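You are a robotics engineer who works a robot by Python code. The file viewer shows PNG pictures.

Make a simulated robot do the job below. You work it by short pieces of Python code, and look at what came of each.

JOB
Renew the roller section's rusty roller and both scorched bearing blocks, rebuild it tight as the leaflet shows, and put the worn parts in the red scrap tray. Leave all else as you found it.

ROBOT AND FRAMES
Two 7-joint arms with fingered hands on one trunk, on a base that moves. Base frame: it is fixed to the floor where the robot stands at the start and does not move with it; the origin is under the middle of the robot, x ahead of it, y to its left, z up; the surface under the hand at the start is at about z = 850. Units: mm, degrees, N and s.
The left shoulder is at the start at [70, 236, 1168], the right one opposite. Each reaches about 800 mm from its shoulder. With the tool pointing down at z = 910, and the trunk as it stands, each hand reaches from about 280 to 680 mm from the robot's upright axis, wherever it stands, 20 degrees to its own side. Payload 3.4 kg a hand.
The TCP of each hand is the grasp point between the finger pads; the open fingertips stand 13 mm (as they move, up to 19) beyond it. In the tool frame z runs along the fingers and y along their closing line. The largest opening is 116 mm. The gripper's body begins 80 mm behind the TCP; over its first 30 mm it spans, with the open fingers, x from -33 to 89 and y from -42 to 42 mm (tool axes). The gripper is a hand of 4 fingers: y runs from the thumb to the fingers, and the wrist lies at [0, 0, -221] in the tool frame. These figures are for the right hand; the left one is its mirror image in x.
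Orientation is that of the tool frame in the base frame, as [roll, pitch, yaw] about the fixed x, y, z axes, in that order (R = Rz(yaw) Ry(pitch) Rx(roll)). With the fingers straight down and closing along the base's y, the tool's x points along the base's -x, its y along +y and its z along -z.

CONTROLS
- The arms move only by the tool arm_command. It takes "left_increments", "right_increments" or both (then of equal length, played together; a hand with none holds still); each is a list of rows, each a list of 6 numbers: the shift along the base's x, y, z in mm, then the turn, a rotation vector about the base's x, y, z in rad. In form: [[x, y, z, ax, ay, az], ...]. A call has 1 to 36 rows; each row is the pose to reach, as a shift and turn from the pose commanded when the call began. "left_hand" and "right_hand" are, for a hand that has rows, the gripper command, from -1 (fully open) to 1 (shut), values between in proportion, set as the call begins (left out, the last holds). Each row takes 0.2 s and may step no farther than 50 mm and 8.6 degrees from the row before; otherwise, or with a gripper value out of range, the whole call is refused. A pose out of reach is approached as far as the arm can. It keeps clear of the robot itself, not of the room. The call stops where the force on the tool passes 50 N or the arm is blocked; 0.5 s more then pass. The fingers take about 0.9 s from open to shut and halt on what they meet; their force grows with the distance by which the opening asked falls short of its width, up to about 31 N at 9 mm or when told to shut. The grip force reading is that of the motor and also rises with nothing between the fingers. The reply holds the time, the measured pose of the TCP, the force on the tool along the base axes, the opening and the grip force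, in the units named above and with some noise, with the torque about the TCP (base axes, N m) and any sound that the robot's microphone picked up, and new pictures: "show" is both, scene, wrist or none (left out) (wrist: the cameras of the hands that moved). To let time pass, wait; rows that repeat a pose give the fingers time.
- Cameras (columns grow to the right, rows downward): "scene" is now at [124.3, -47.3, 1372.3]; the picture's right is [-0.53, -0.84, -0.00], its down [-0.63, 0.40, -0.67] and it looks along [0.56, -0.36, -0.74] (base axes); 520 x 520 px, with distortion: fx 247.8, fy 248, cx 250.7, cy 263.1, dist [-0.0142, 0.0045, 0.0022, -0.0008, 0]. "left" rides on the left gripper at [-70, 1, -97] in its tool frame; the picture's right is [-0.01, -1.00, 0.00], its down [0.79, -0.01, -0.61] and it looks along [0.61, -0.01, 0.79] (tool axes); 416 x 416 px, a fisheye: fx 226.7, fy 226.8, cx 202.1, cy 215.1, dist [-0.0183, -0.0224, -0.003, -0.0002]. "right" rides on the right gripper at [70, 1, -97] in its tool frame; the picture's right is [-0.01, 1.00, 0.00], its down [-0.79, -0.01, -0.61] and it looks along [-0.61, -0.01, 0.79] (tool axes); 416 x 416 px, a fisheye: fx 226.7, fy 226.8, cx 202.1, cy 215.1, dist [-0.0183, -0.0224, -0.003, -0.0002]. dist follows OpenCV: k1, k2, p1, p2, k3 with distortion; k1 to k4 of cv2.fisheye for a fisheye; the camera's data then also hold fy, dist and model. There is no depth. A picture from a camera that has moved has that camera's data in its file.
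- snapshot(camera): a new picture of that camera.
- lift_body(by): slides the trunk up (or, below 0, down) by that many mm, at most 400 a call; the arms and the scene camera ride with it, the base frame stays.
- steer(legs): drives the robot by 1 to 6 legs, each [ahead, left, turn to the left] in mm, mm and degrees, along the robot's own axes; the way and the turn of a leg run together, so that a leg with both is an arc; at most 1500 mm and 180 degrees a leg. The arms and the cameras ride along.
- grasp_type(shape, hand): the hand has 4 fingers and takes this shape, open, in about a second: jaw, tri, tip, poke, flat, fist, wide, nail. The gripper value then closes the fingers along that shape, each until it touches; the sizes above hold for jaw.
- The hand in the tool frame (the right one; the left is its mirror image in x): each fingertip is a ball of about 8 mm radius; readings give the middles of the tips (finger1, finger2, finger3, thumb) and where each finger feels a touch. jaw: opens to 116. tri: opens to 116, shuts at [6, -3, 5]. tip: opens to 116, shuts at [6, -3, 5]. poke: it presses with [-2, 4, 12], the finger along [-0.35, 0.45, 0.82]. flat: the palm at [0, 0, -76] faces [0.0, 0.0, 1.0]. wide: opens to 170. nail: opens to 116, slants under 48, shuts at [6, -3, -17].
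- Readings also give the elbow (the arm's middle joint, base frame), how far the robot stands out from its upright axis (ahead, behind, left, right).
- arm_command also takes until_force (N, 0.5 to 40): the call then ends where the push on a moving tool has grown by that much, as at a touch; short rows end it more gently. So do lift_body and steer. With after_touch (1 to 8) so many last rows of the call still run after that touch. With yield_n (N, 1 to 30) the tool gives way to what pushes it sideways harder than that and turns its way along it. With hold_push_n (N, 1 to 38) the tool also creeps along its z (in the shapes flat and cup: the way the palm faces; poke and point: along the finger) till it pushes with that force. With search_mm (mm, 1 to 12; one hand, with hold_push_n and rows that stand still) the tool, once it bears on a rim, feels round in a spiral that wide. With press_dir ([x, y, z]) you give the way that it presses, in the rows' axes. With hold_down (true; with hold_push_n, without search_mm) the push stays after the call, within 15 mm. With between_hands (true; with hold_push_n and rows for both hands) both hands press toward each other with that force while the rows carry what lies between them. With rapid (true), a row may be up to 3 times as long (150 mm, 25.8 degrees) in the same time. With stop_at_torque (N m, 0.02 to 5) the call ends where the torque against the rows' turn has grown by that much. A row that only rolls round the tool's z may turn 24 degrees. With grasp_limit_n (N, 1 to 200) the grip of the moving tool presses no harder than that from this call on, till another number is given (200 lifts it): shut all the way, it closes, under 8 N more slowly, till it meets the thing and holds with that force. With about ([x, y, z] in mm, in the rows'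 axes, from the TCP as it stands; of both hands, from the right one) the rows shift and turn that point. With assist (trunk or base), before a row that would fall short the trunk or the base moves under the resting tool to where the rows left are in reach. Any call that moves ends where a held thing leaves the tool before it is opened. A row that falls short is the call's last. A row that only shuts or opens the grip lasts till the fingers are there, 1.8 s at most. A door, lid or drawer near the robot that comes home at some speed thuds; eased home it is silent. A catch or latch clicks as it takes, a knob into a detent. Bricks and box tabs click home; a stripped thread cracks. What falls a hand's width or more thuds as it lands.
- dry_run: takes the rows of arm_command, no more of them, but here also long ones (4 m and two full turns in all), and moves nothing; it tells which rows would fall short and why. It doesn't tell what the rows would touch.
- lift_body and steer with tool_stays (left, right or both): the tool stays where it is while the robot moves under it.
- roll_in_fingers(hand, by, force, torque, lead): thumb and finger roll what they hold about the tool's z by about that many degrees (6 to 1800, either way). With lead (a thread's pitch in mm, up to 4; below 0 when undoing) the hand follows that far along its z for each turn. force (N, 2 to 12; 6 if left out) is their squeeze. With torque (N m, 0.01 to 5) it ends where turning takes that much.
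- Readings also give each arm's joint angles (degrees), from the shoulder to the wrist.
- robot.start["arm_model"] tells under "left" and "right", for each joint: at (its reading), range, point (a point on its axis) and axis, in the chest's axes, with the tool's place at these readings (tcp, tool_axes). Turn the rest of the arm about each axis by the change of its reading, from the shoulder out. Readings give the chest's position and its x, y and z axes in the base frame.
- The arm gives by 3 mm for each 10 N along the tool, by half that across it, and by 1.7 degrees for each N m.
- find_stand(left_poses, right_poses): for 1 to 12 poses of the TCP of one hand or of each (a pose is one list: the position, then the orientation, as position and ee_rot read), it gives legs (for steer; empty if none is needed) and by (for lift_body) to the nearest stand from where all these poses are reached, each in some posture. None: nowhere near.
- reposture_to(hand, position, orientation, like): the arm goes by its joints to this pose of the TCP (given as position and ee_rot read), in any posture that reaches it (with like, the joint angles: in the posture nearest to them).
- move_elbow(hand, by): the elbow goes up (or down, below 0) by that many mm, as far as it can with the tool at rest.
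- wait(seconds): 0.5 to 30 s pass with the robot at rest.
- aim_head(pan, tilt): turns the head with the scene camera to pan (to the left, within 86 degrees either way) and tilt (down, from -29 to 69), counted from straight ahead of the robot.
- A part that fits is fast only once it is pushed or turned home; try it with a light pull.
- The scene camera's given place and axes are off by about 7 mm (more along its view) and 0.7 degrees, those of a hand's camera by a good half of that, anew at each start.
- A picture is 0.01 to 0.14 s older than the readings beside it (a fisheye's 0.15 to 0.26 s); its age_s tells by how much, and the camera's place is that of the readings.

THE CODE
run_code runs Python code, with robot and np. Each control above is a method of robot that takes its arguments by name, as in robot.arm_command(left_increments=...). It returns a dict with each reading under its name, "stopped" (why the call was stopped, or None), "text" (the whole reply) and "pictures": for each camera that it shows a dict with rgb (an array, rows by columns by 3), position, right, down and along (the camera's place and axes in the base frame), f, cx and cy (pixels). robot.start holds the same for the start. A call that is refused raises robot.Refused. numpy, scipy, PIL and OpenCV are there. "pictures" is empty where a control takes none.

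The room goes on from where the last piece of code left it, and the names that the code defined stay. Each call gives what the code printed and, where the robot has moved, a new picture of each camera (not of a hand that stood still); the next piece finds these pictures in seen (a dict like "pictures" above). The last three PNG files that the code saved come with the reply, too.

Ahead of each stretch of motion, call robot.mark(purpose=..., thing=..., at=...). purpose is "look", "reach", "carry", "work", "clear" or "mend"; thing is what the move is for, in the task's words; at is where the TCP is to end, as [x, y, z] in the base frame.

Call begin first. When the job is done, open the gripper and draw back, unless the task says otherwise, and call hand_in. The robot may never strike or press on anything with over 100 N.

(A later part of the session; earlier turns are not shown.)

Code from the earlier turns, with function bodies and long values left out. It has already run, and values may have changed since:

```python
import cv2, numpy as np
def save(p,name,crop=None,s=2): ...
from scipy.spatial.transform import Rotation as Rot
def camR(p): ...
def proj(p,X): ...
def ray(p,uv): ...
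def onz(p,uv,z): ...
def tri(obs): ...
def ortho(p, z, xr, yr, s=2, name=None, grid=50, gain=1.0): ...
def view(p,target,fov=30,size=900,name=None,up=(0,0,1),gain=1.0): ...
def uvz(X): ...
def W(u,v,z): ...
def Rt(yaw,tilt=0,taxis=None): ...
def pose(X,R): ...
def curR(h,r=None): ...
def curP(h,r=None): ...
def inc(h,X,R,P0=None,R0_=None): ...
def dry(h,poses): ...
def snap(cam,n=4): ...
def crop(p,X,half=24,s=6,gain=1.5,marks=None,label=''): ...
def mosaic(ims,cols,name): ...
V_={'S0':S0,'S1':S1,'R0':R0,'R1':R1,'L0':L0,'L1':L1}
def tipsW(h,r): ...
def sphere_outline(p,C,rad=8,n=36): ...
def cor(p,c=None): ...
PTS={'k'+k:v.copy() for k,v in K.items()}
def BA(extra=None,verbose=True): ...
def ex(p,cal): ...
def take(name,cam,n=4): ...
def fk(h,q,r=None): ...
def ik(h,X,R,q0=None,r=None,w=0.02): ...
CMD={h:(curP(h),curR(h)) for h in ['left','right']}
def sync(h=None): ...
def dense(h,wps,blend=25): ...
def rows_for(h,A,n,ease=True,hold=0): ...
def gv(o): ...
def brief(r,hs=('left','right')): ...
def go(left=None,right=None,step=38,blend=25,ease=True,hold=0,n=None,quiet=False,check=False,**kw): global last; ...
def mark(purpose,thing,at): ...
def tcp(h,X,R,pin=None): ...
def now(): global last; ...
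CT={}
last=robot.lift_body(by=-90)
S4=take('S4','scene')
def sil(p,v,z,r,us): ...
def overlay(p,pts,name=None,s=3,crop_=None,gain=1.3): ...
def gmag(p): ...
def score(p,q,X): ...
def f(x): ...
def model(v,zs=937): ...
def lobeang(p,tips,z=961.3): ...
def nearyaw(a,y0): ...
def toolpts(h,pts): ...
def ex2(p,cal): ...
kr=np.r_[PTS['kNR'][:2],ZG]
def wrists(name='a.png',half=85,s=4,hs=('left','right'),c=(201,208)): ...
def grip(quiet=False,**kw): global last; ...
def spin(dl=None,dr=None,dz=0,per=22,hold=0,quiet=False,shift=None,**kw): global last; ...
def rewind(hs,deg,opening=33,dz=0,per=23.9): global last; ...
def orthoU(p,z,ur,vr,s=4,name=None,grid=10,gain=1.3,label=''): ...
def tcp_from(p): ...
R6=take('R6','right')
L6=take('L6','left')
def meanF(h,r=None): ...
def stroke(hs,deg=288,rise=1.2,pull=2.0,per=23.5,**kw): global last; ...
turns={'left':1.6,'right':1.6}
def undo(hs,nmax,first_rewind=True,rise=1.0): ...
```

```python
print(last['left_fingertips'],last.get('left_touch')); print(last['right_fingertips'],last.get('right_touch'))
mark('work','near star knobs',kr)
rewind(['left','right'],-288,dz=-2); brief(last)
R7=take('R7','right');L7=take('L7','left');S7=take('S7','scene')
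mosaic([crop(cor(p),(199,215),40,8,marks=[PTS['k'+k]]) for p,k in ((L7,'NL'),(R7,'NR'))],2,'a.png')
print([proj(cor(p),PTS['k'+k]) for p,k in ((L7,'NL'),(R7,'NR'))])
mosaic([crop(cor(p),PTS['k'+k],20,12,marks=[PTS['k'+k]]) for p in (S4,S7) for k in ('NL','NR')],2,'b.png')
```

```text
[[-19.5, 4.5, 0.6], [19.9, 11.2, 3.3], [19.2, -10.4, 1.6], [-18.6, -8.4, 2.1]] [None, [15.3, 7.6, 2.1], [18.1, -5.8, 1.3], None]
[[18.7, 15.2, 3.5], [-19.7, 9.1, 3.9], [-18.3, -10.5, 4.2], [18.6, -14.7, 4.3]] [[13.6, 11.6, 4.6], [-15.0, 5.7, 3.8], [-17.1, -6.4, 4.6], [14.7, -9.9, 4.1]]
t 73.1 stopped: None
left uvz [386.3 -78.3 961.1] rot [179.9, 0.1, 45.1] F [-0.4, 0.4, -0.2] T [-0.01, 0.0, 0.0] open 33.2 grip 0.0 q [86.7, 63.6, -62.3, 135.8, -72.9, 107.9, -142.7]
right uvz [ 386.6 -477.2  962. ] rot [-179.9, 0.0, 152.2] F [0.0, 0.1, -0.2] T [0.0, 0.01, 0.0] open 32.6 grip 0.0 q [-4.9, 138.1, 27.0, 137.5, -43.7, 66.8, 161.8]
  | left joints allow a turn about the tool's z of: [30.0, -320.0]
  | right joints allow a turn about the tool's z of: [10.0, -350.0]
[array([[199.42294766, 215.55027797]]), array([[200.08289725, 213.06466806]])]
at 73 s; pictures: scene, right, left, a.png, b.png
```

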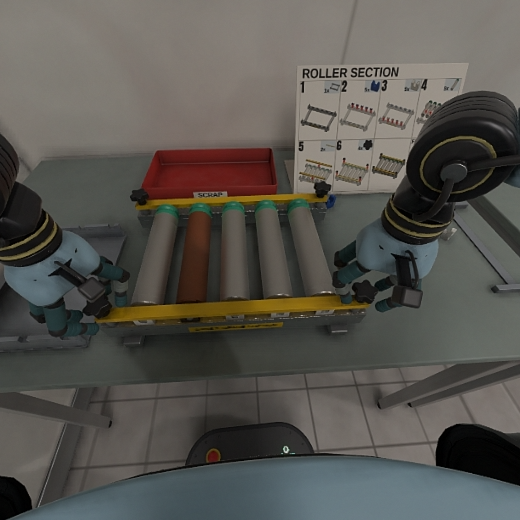

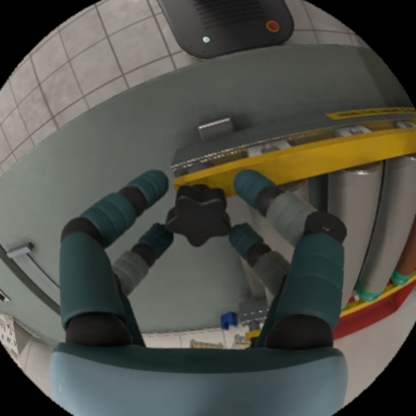

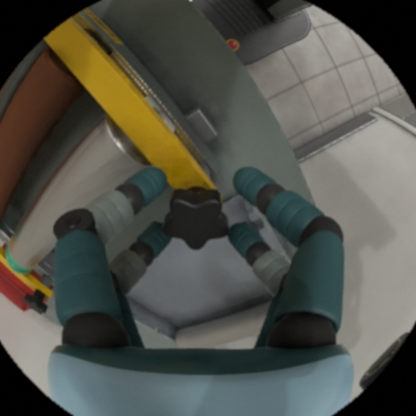

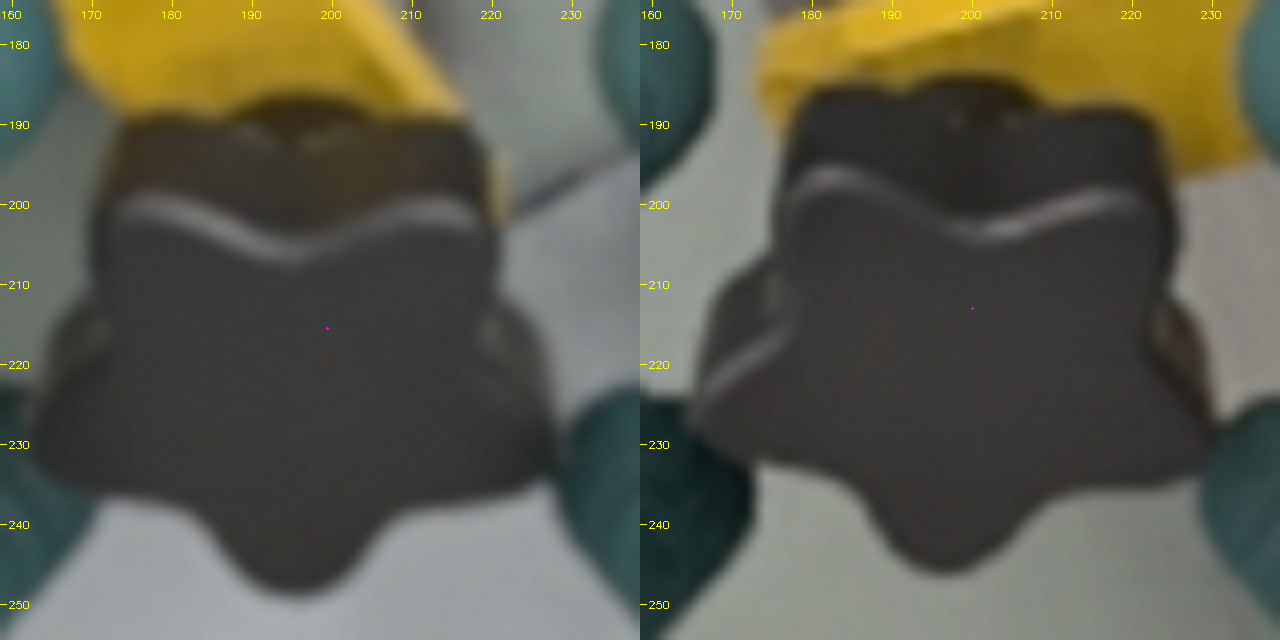

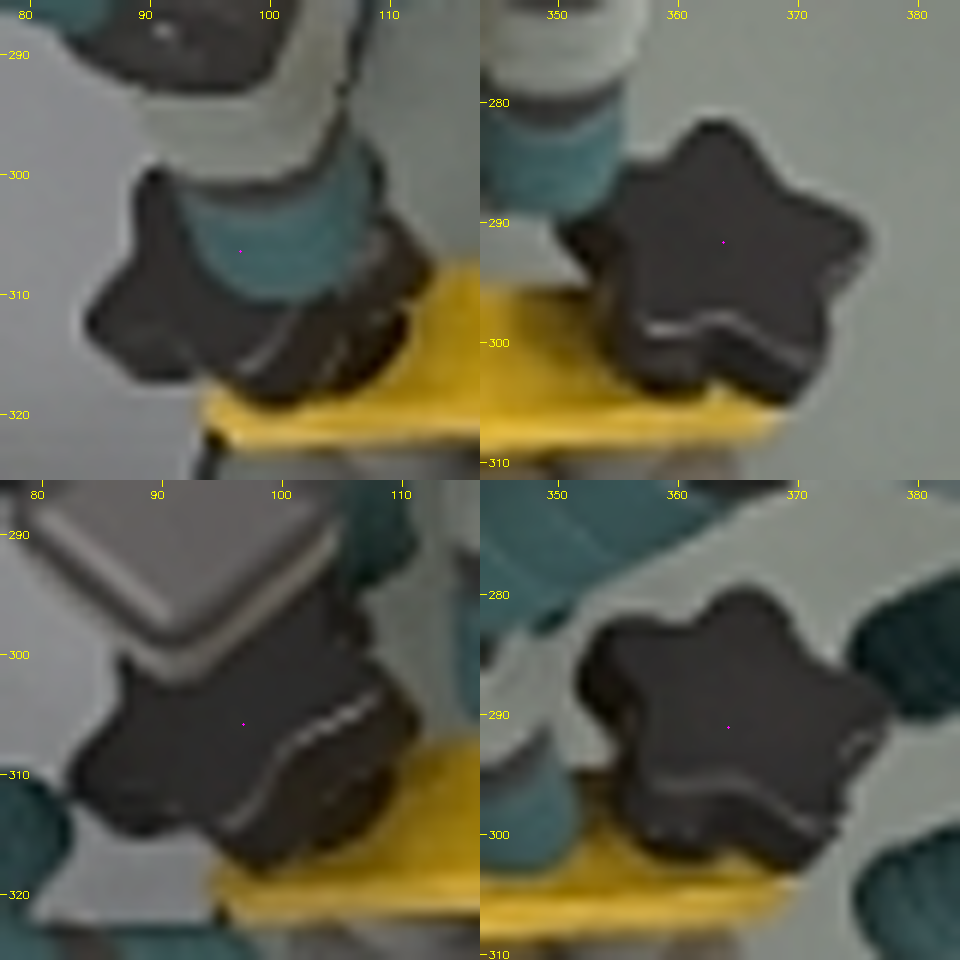

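```python
mark('work','near star knobs',kr+[0,0,5])
last=robot.arm_command(left_increments=[[2.5,-0.3,-0.7,0,0,0]])
grip(quiet=True,grasp_limit_n=12,left_hand=1,right_hand=1)
print(undo(['left','right'],3,first_rewind=False))
print(last['left_fingertips'],last.get('left_touch')); print(last['right_fingertips'],last.get('right_touch'))
wrists()
```

```text
left turns 4.8 F [-1.88  0.57 -0.38] uvz [389.1 -79.5 965.5] open 12.0 stop None []
right turns 4.8 F [-0.22  1.03 -0.04] uvz [ 386.8 -477.4  966.4] open 16.1 stop None []
['left', 'right']
[[-18.2, 11.7, 2.7], [18.7, 9.3, 3.7], [19.1, -12.4, 4.8], [-19.3, -13.5, 4.2]] [[-13.9, 9.3, 3.7], [16.6, 4.8, 3.2], [15.7, -8.0, 5.0], [-14.0, -10.0, 4.2]]
[[19.0, 10.0, 2.4], [-18.8, 12.2, 3.4], [-20.0, -9.4, 2.9], [18.3, -13.0, 1.6]] [[13.7, 10.1, 2.7], [-15.4, 8.6, 2.2], [-17.5, -5.0, 2.7], [13.9, -8.4, 2.5]]
at 79 s; pictures: scene, right, left, a.png
```

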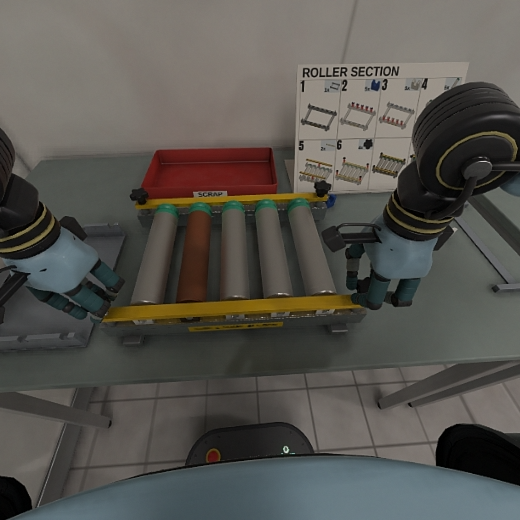

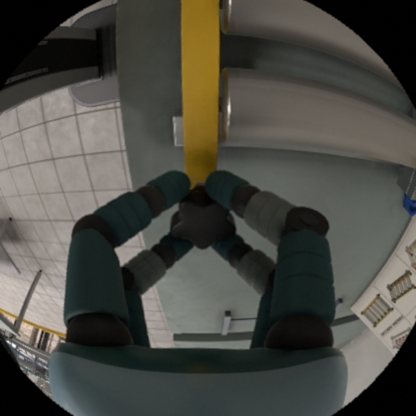

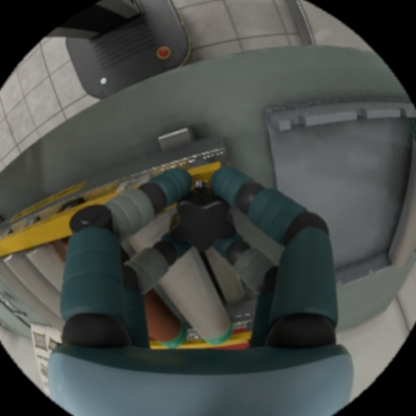

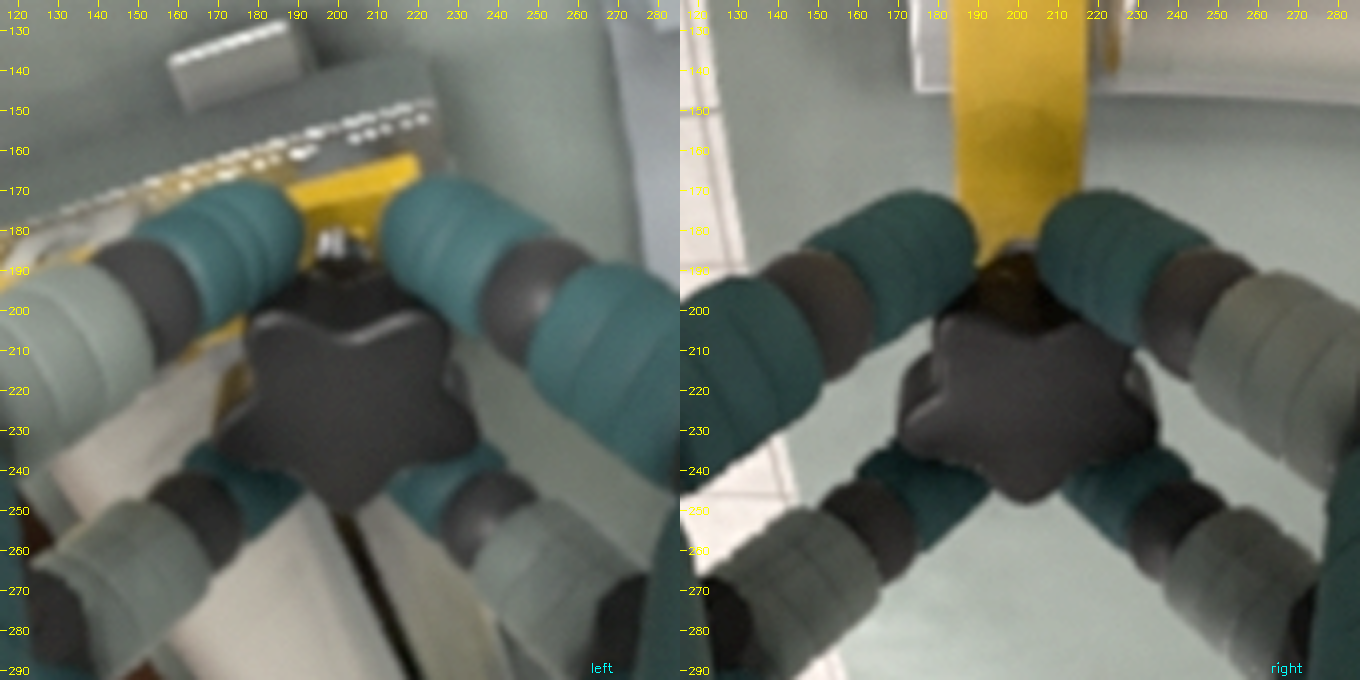

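```python
FREE={h:(curP(h),curR(h)) for h in ['left','right']}
mark('carry','near star knobs',curP('right')+[0,0,35])
rows=[[0,0,z,0,0,0] for z in (4,10,20,35)]
last=robot.arm_command(left_increments=rows,right_increments=rows); brief(last)
R8=take('R8','right');L8=take('L8','left');S8=take('S8','scene')
mosaic([crop(p,(201,190),70,4,) for p in (L8,R8)],2,'a.png')
mosaic([crop(cor(S8),PTS['k'+k],35,8) for k in ('NL','NR')],2,'b.png')
```

```text
t 80.4 stopped: None
left uvz [388.7 -78.3 998.5] rot [179.6, 0.3, -26.8] F [-0.5, 0.2, -0.6] T [0.0, 0.0, 0.03] open 10.8 grip 8.9 q [107.7, 63.9, -77.3, 131.3, -64.1, 105.4, 142.9]
right uvz [ 384.3 -477.2  999.5] rot [-180.0, 0.4, 80.4] F [0.7, -0.2, 0.5] T [0.02, 0.02, -0.01] open 14.5 grip 8.4 q [-36.6, 117.5, 67.6, 134.0, -55.7, 93.3, -110.5]
  | left_touch: [[-14.3, 10.6, 4.2], [15.7, 5.1, 3.7], [16.7, -8.1, 4.8], [-14.2, -10.1, 4.1]]
  | right_touch: [[14.7, 10.5, 1.0], [-15.2, 8.5, 2.1], [-17.0, -5.4, 3.8], [13.9, -8.5, 3.6]]
  | left joints allow a turn about the tool's z of: [320.0, -30.0]
  | right joints allow a turn about the tool's z of: [310.0, -60.0]
at 80 s; pictures: scene, right, left, a.png, b.png
```

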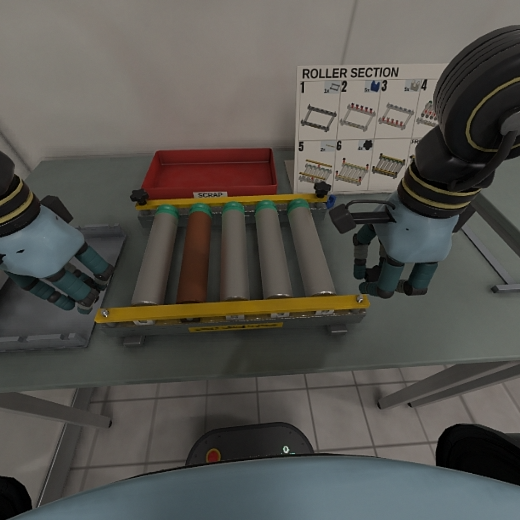

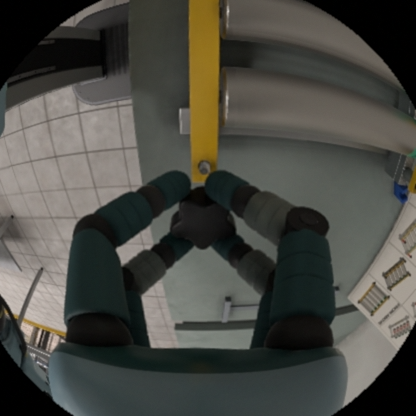

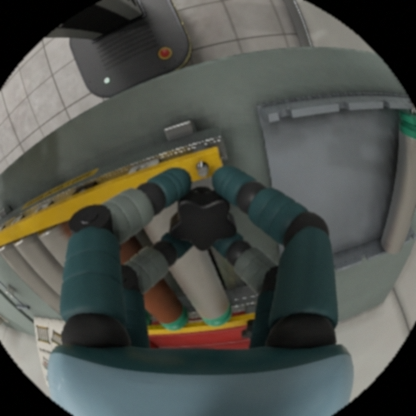

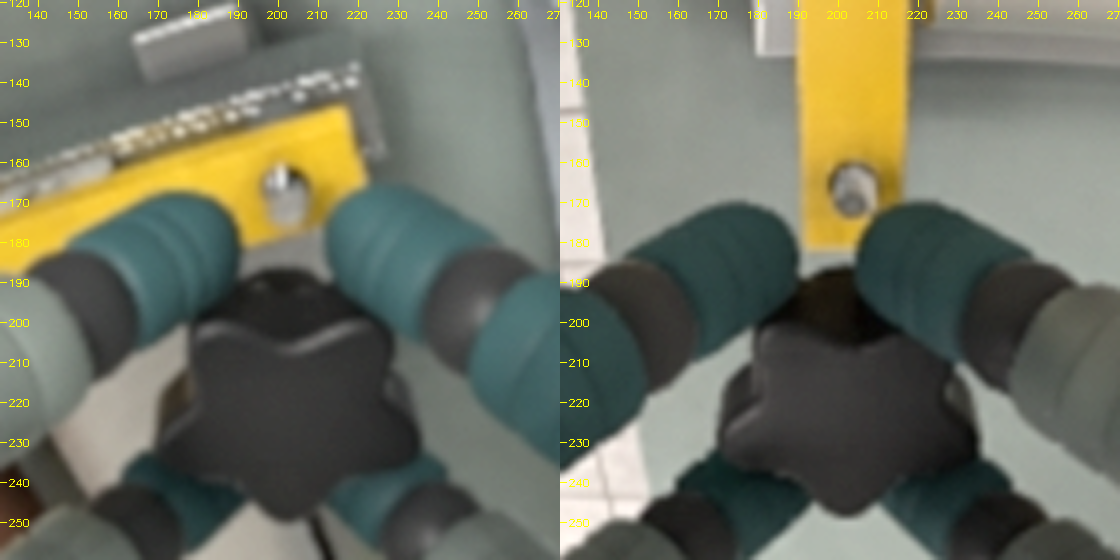

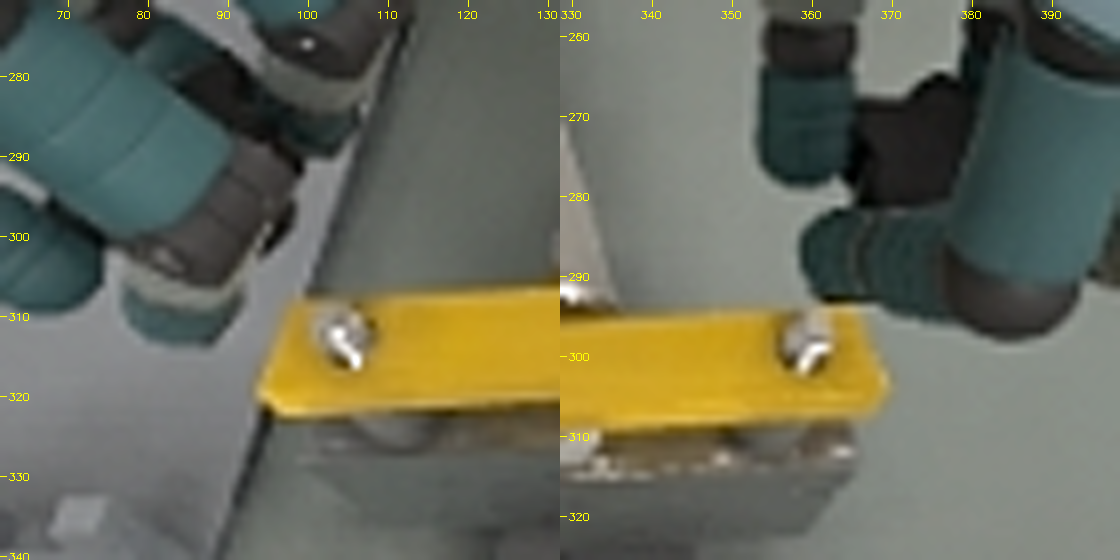

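```python
mosaic([orthoU(V_[v],852,(300,720),(-90,290),1.6,grid=50,label=v) for v in ['S0','S2','L0','L8']],2,'a.png')
mosaic([orthoU(V_[v],852,(300,800),(-950,-480),1.4,grid=50,label=v) for v in ['R1','S2']],2,'b.png')
```

```text
at 80 s; pictures: a.png, b.png
```

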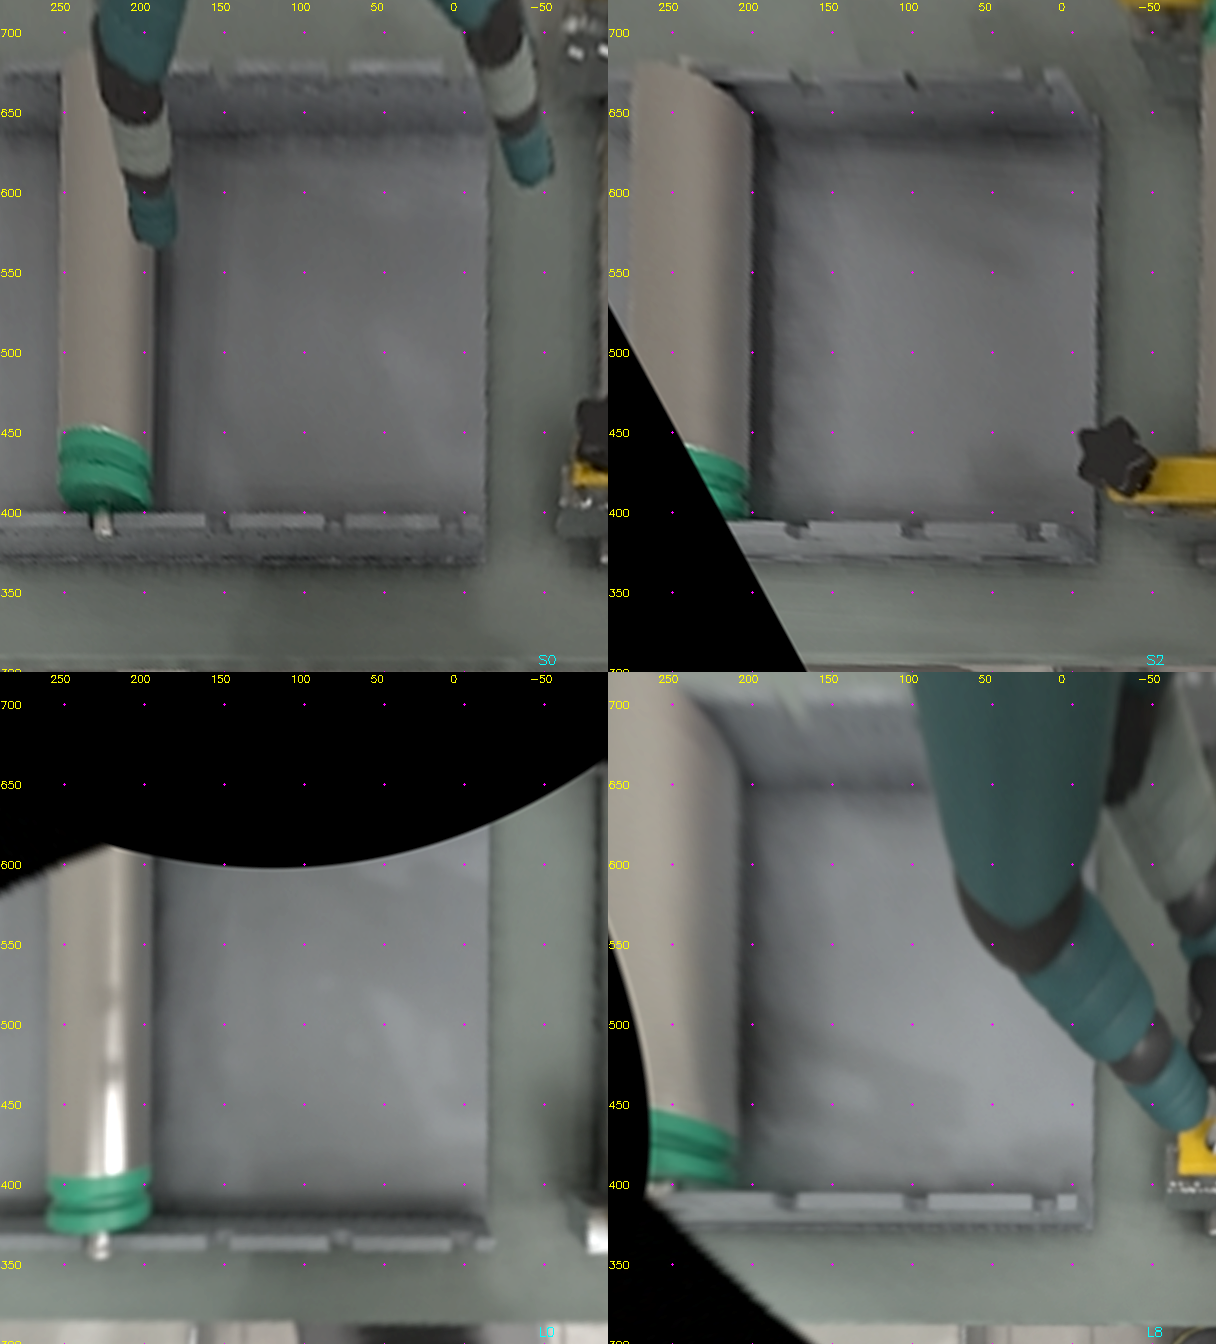

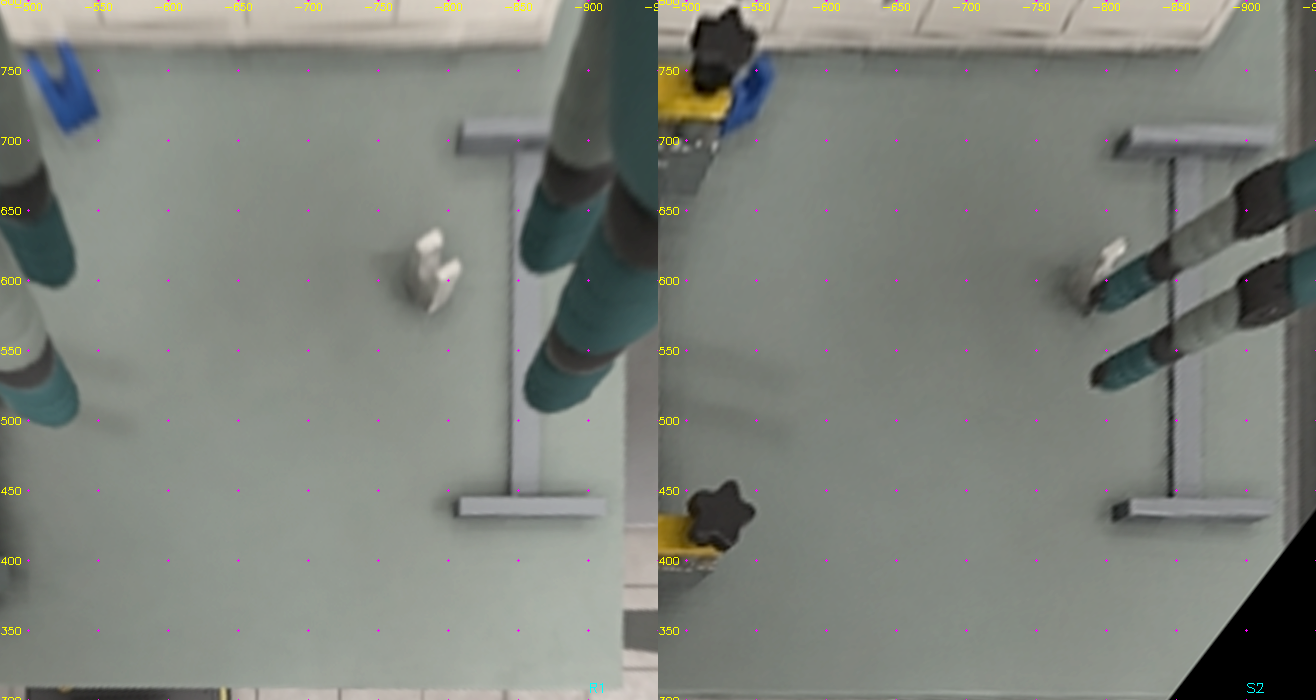

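```python
def trim(h,k=0.5):
    X,R=CMD[h]; CMD[h]=(X+k*(curP(h)-X),Rot.from_rotvec(k*(curR(h)*R.inv()).as_rotvec())*R)
def touch(h,dist=14,f=3,d=(0,0,-1),stepmm=2.5,quiet=False,**kw):
    global last
    d=np.array(d,float); n=int(np.ceil(dist/stepmm)); rows=[[float(t) for t in d*dist*(i+1)/n]+[0,0,0] for i in range(n)]
    last=robot.arm_command(**{h+'_increments':rows},until_force=f,**kw)
    if last['stopped']: CMD[h]=(curP(h),CMD[h][1])
    else: CMD[h]=(CMD[h][0]+d*dist,CMD[h][1])
    if not quiet: brief(last,[h])
    return last
CMD['left']=(W(388.5,-78.8,999),Rt(332.9)); CMD['right']=(W(386,-477.3,1000),Rt(80.4))
PK={'NL':(450,20),'FL':(540,20),'NR':(440,-590),'FR':(520,-590)}
yl2=332.9-144; yr2=440.4-144
wl=[(W(420,10,995),Rt(332.9-70)),(W(*PK['NL'],960),Rt(yl2+10)),(W(*PK['NL'],884),Rt(yl2))]
wr=[(W(420,-570,995),Rt(440.4-70)),(W(*PK['NR'],960),Rt(yr2+10)),(W(*PK['NR'],882),Rt(yr2))]
go(left=wl,right=wr,check=True)
mark('carry','near star knobs',wr[-1][0])
go(left=wl,right=wr,step=42)
wrists()
```

```text
24 rows: ['every row is in reach']
!! off by 4.5 right
t 85.4 stopped: None
left uvz [449.4  19.9 884.2] rot [179.9, 0.4, -170.8] F [-0.9, 1.0, 0.0] T [0.04, 0.01, 0.0] open 10.8 grip 8.5 q [86.0, 77.9, -79.4, 124.6, -87.5, 95.8, -26.4]
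right uvz [ 441.8 -594.1  881.7] rot [180.0, 0.4, -63.6] F [0.4, 0.1, 0.2] T [0.01, -0.03, 0.01] open 14.6 grip 8.4 q [-34.0, 98.4, 37.7, 128.6, -82.1, 88.1, 9.3]
  | left_touch: [[-13.2, 9.0, 3.3], [15.8, 6.0, 3.9], [16.9, -7.2, 4.7], [-14.9, -10.9, 3.4]]
  | right_touch: [[13.6, 8.8, 1.8], [-15.7, 9.4, 2.8], [-16.5, -3.6, 2.3], [14.3, -8.3, 3.3]]
  | left joints allow a turn about the tool's z of: [140.0, -190.0]
  | right joints allow a turn about the tool's z of: [160.0, -180.0]
at 85 s; pictures: scene, right, left, a.png
```

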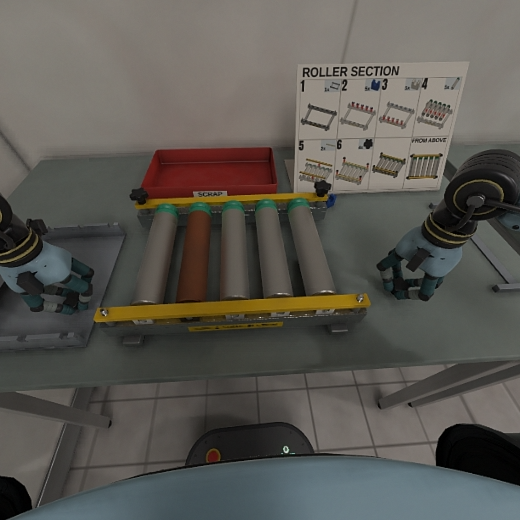

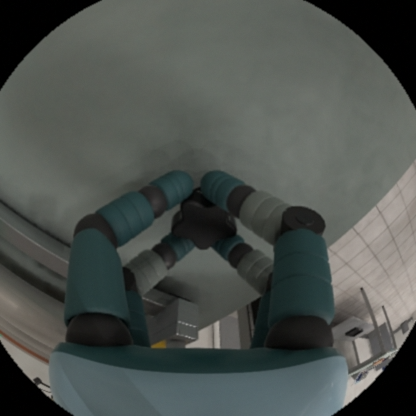

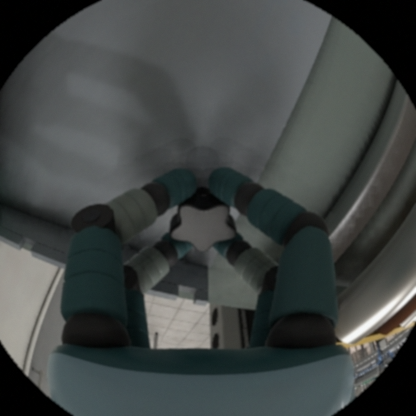

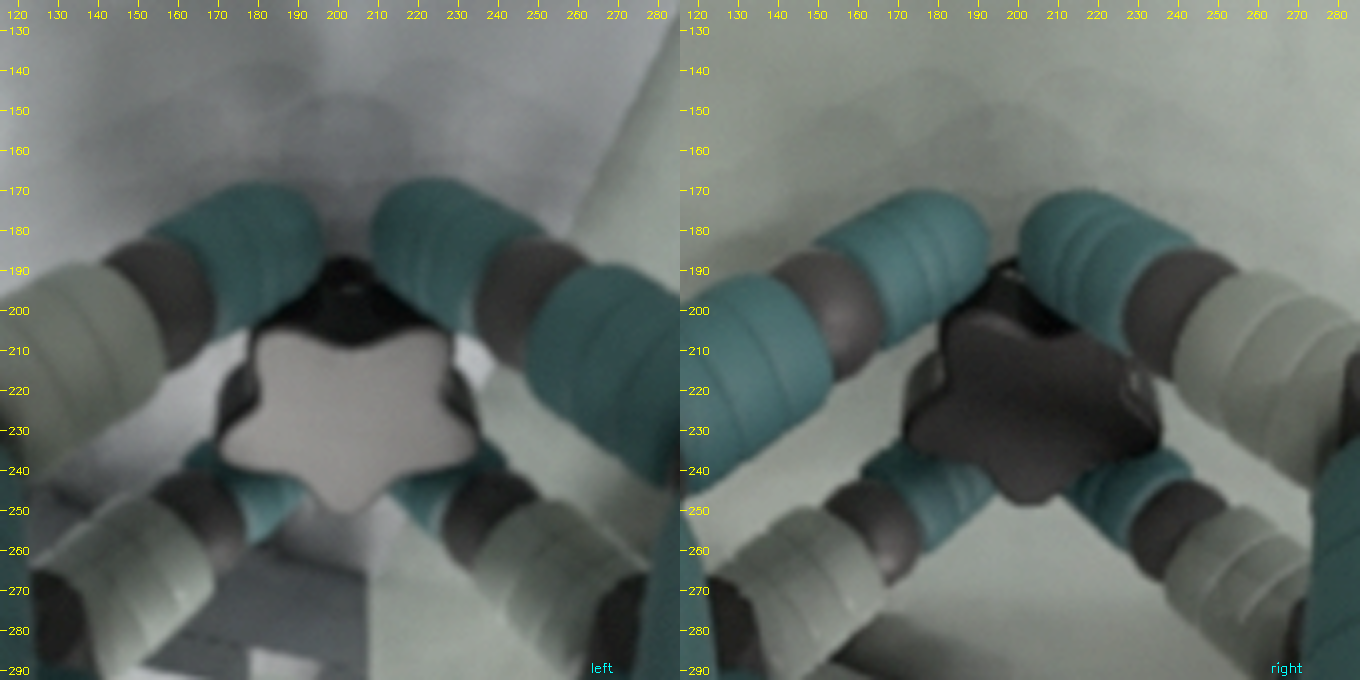

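```python
mark('carry','near right star knob',W(*PK['NR'],871))
touch('right',18,2.5,stepmm=3)
mark('carry','near left star knob',W(*PK['NL'],874))
touch('left',18,2.5,stepmm=3)
wrists()
```

```text
t 87.1 stopped: stopped in row 6 (right hand): the force on the tool changed by as much as was asked; the commanded pose now lies on the row's line, as far along as the tool got
right uvz [ 440.  -590.3  871.4] rot [179.9, 0.4, -63.6] F [0.5, 0.1, -1.0] T [-0.01, 0.01, -0.01] open 14.5 grip 10.0 q [-38.7, 98.1, 40.6, 129.3, -83.7, 87.2, 10.1]
  | left_touch: [[-13.1, 9.4, 4.2], [15.9, 6.1, 4.3], [16.1, -8.6, 4.5], [-13.8, -10.8, 3.3]]
  | right_touch: [[14.0, 12.3, 3.6], [-16.1, 8.2, 2.4], [-17.3, -4.6, 4.2], [14.3, -7.9, 2.6]]
  | right joints allow a turn about the tool's z of: [160.0, -180.0]
  | stopped in row 6 (right hand): the force on the tool changed by as much as was asked; the commanded pose now lies on the row's line, as far along as the tool got
t 88.6 stopped: stopped in row 5 (left hand): the force on the tool changed by as much as was asked; the commanded pose now lies on the row's line, as far along as the tool got
left uvz [450.2  20.7 876.9] rot [179.7, 0.0, -170.7] F [0.0, 0.2, 0.2] T [-0.06, 0.02, 0.01] open 10.0 grip 10.2 q [85.8, 77.7, -80.7, 124.1, -88.0, 95.0, -26.7]
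  | left_touch: [[-14.2, 7.1, 3.0], [16.3, 4.9, 4.4], [16.5, -8.5, 5.0], [-13.2, -11.9, -2.1]]
  | right_touch: [[14.1, 11.3, 3.8], [-15.9, 8.3, 2.7], [-16.2, -4.1, 2.9], [14.4, -8.8, 2.6]]
  | left joints allow a turn about the tool's z of: [140.0, -190.0]
  | stopped in row 5 (left hand): the force on the tool changed by as much as was asked; the commanded pose now lies on the row's line, as far along as the tool got
at 89 s; pictures: scene, right, left, a.png
```

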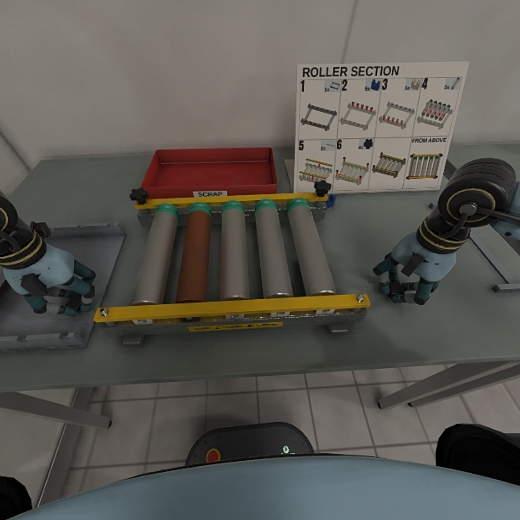

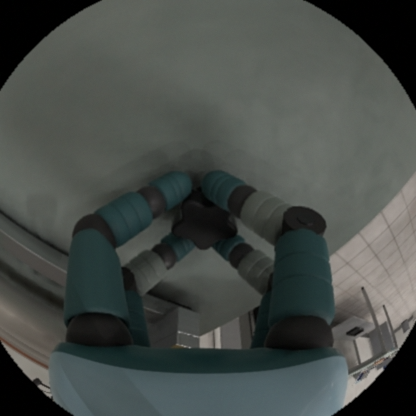

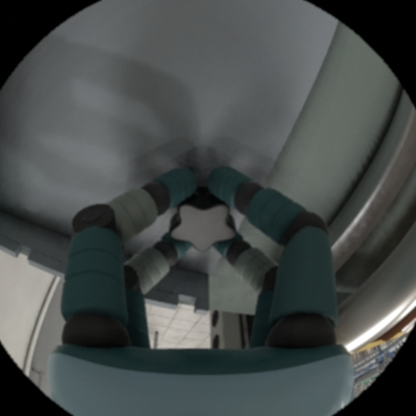

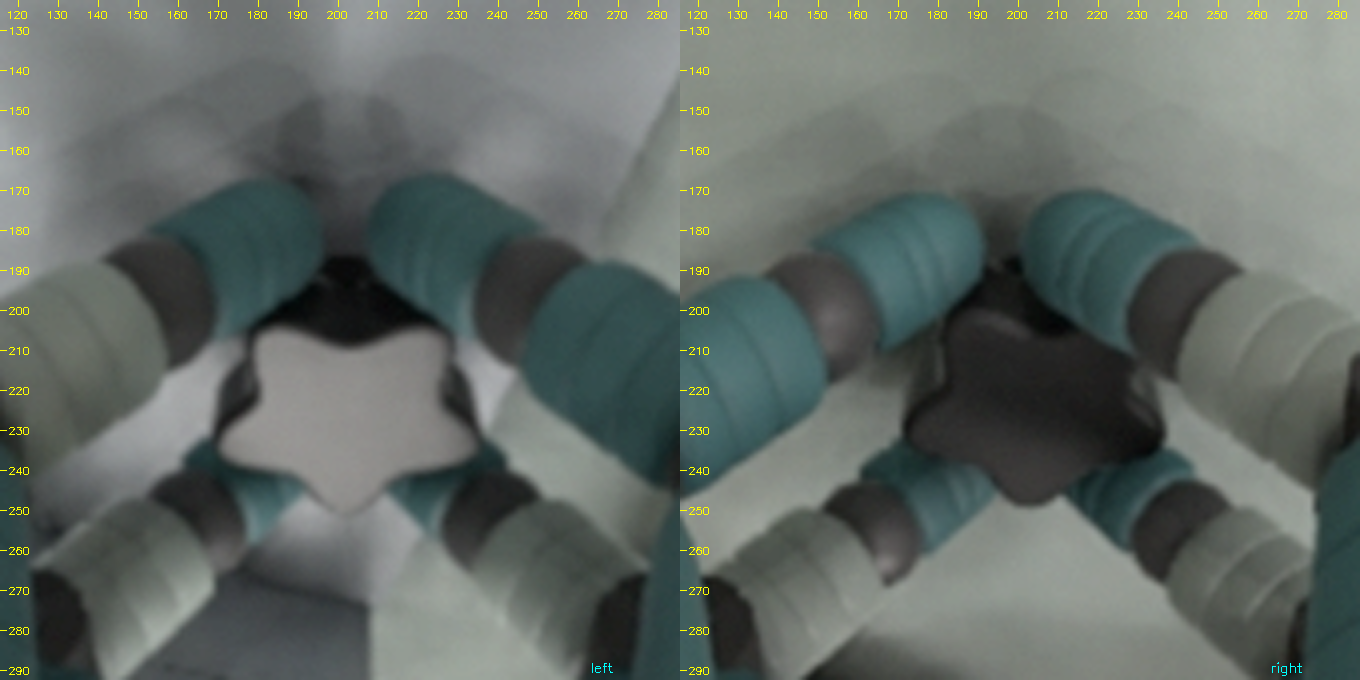

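```python
SET={'NL':(curP('left'),yl2),'NR':(curP('right'),yr2)}
mark('clear','near star knobs',curP('right')+[0,0,30])
go(left=[(CMD['left'][0]-[0,0,.5],CMD['left'][1])],right=[(CMD['right'][0]-[0,0,.8],CMD['right'][1])],hold=2,left_hand=gv(40),right_hand=gv(40),quiet=True)
L9=take('L9','left',2);R9=take('R9','right',2)
wl=[(W(*PK['NL'],930),Rt(yl2)),(W(520,0,1000),Rt(yl2-45)),(np.r_[PTS['kFL'][:2],992],Rt(85))]
wr=[(W(*PK['NR'],930),Rt(yr2)),(W(520,-560,1000),Rt(yr2-65)),(np.r_[PTS['kFR'][:2],992],Rt(155))]
go(left=wl,right=wr,check=True)
mosaic([crop(p,(201,208),85,4,) for p in (L9,R9)],2,'a.png')
```

```text
24 rows: ['right hand would fall short: row 22, 23, 24 (row 22: joint 1, 2 at its end (1 is at the shoulder); short by 4.0 mm and 1.0 degrees; another posture of the arm reaches the last pose; with assist the robot looks for a place from which the rows are in reach)']
at 91 s; pictures: scene, right, left, a.png
```

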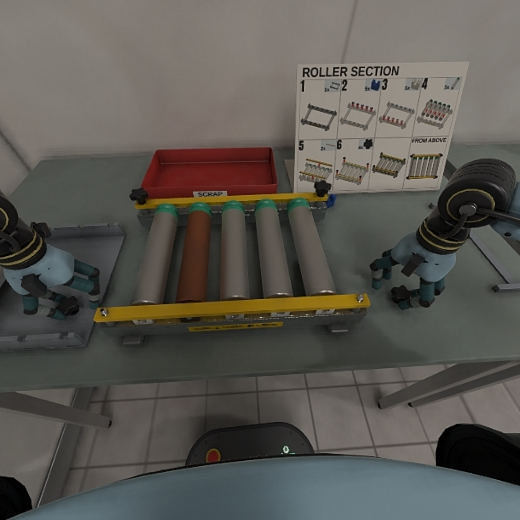

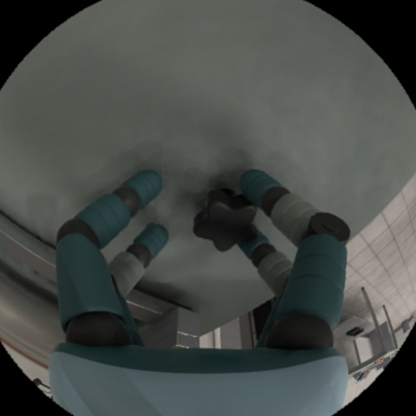

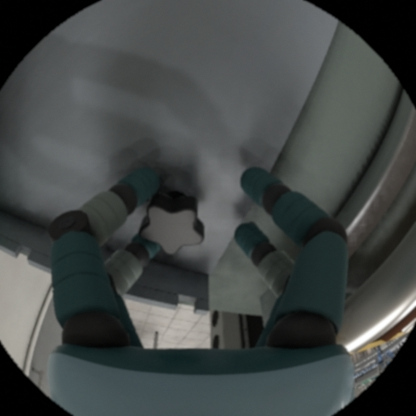

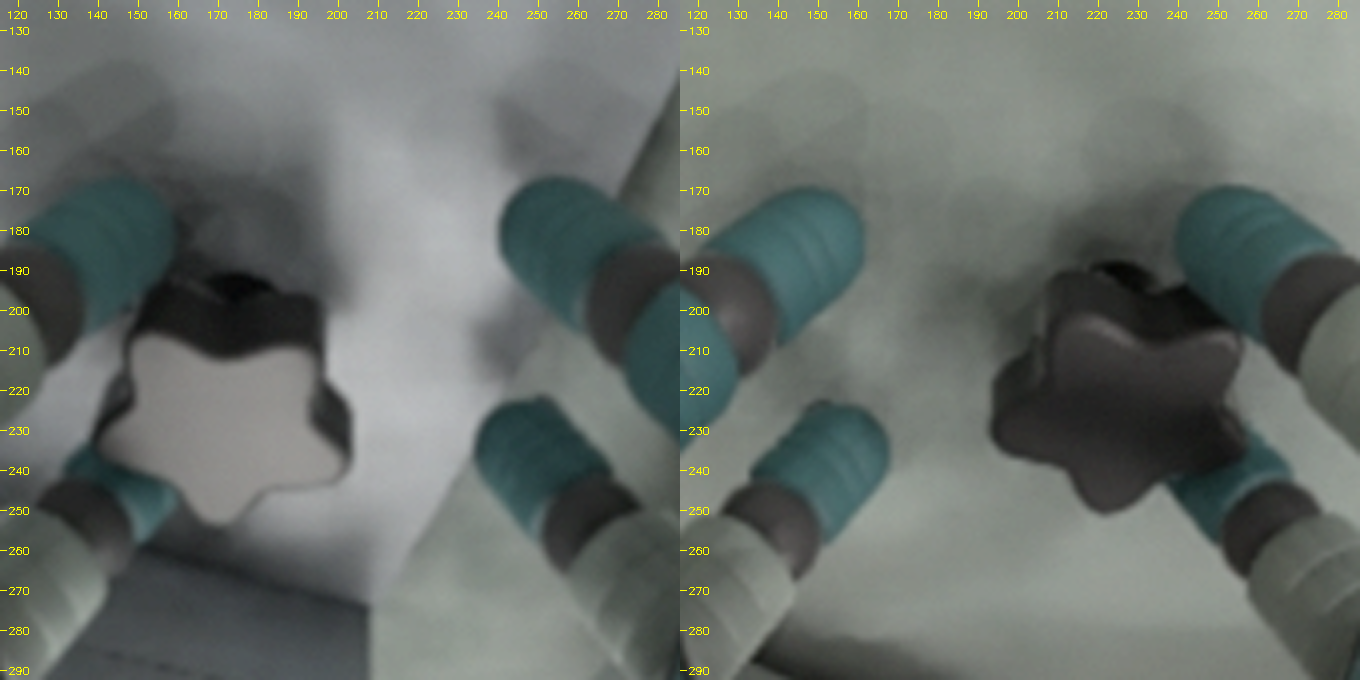

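```python
print(last['text'])
S9=take('S9','scene')
mosaic([crop(cor(S9),W(*PK[k],870),35,8,gain=2) for k in ('NL','NR')],2,'b.png')
```

```text
time_s: 90.5
left_position: [447.5, -51.6, 876.6]
left_ee_rot: [179.7, 0.0, -170.7]
left_wrist_force: [-0.3, 0.0, 0.7]
left_mean force: [-0.15, 0.08, -0.53]
left_torque: [-0.02, 0.01, 0.01]
left_opening: 41.3
left_grasp_force: 0.1
left_shape: tip
left_fingertips: [[-19.4, 28.9, 4.3], [19.8, 27.4, 4.3], [19.2, -28.6, 5.2], [-19.5, -29.1, 4.7]]
left_joint angles: [85.7, 77.7, -80.7, 124.1, -88.1, 94.9, -26.6]
left_elbow: [245.8, 175.5, 1070.3]
right_position: [339.9, -653.0, 871.1]
right_ee_rot: [180.0, 0.4, -63.6]
right_wrist_force: [0.5, 0.0, -0.5]
right_mean force: [-0.32, 0.78, 0.23]
right_torque: [-0.02, 0.01, 0.0]
right_opening: 40.1
right_grasp_force: 0.0
right_shape: tip
right_fingertips: [[18.2, 28.1, 4.8], [-19.5, 27.8, 5.7], [-19.6, -28.0, 3.6], [17.5, -26.8, 4.8]]
right_touch: [[11.7, 26.4, 4.5], [-14.3, 28.6, 5.2], -, -]
right_joint angles: [-38.7, 98.1, 40.5, 129.3, -83.8, 87.1, 10.2]
right_elbow: [79.1, -814.0, 1107.0]
left joints allow a turn about the tool's z of: [140.0, -190.0]
right joints allow a turn about the tool's z of: [160.0, -180.0]
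trunk travel left (down, up): [-581.0, 359.0]
robot x, y, heading: [26.7, -295.7, -7.8]
stands out: [481.0, 263.0, 564.0, 573.0]
chest position: [26.7, -296.6, 1073.5]
chest axes: [[0.991, -0.134, -0.0019], [0.134, 0.991, 0.0], [0.0018, -0.0003, 1.0]]
head pan, tilt: [-5.1, 52.0]
at 91 s; pictures: b.png
```

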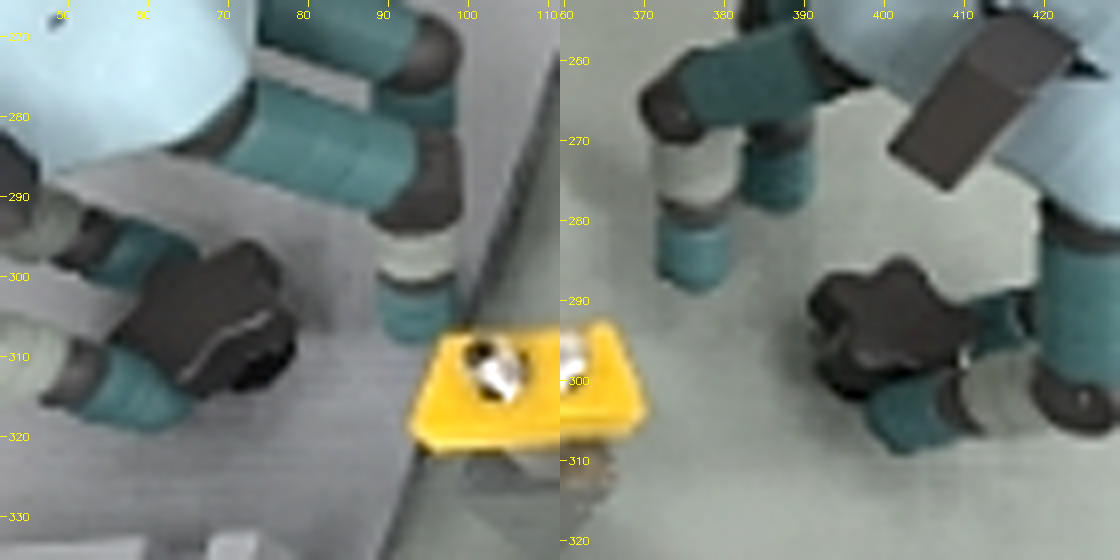

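```python
mark('clear','near star knobs',curP('right')+[0,0,-4])
def ty(h): return CMD[h][1].apply([0,1,0.])
w={h:[(CMD[h][0]+[0,0,-2.5]+ty(h)*.5,CMD[h][1]),(CMD[h][0]+[0,0,-4.5]+ty(h)*2.5,CMD[h][1])] for h in ['left','right']}
go(left=w['left'],right=w['right'],n=3,ease=False,blend=0,hold=1)
print(last['left_fingertips'],last['right_fingertips'])
wrists()
```

```text
t 91.5 stopped: None
left uvz [448.5  23.  871.1] rot [179.7, 0.0, -170.7] F [0.8, -0.2, 0.3] T [0.04, 0.0, 0.0] open 40.8 grip 0.1 q [85.1, 78.4, -81.0, 124.5, -88.6, 94.2, -27.0]
right uvz [ 439.6 -592.1  865.7] rot [179.9, 0.4, -63.6] F [0.6, -0.2, 0.9] T [-0.01, 0.03, 0.0] open 39.9 grip 0.1 q [-39.0, 97.5, 39.9, 129.5, -84.8, 86.7, 10.0]
  | right_touch: [[12.3, 27.5, 2.8], [-14.0, 29.0, 0.6], -, -]
  | left joints allow a turn about the tool's z of: [140.0, -190.0]
  | right joints allow a turn about the tool's z of: [160.0, -180.0]
[[-18.3, 28.5, 4.5], [19.8, 27.4, 4.3], [19.2, -28.6, 5.2], [-19.5, -29.1, 4.7]] [[18.2, 28.1, 4.8], [-19.5, 27.8, 5.7], [-19.6, -28.0, 3.6], [17.5, -26.8, 4.8]]
at 92 s; pictures: scene, right, left, a.png
```

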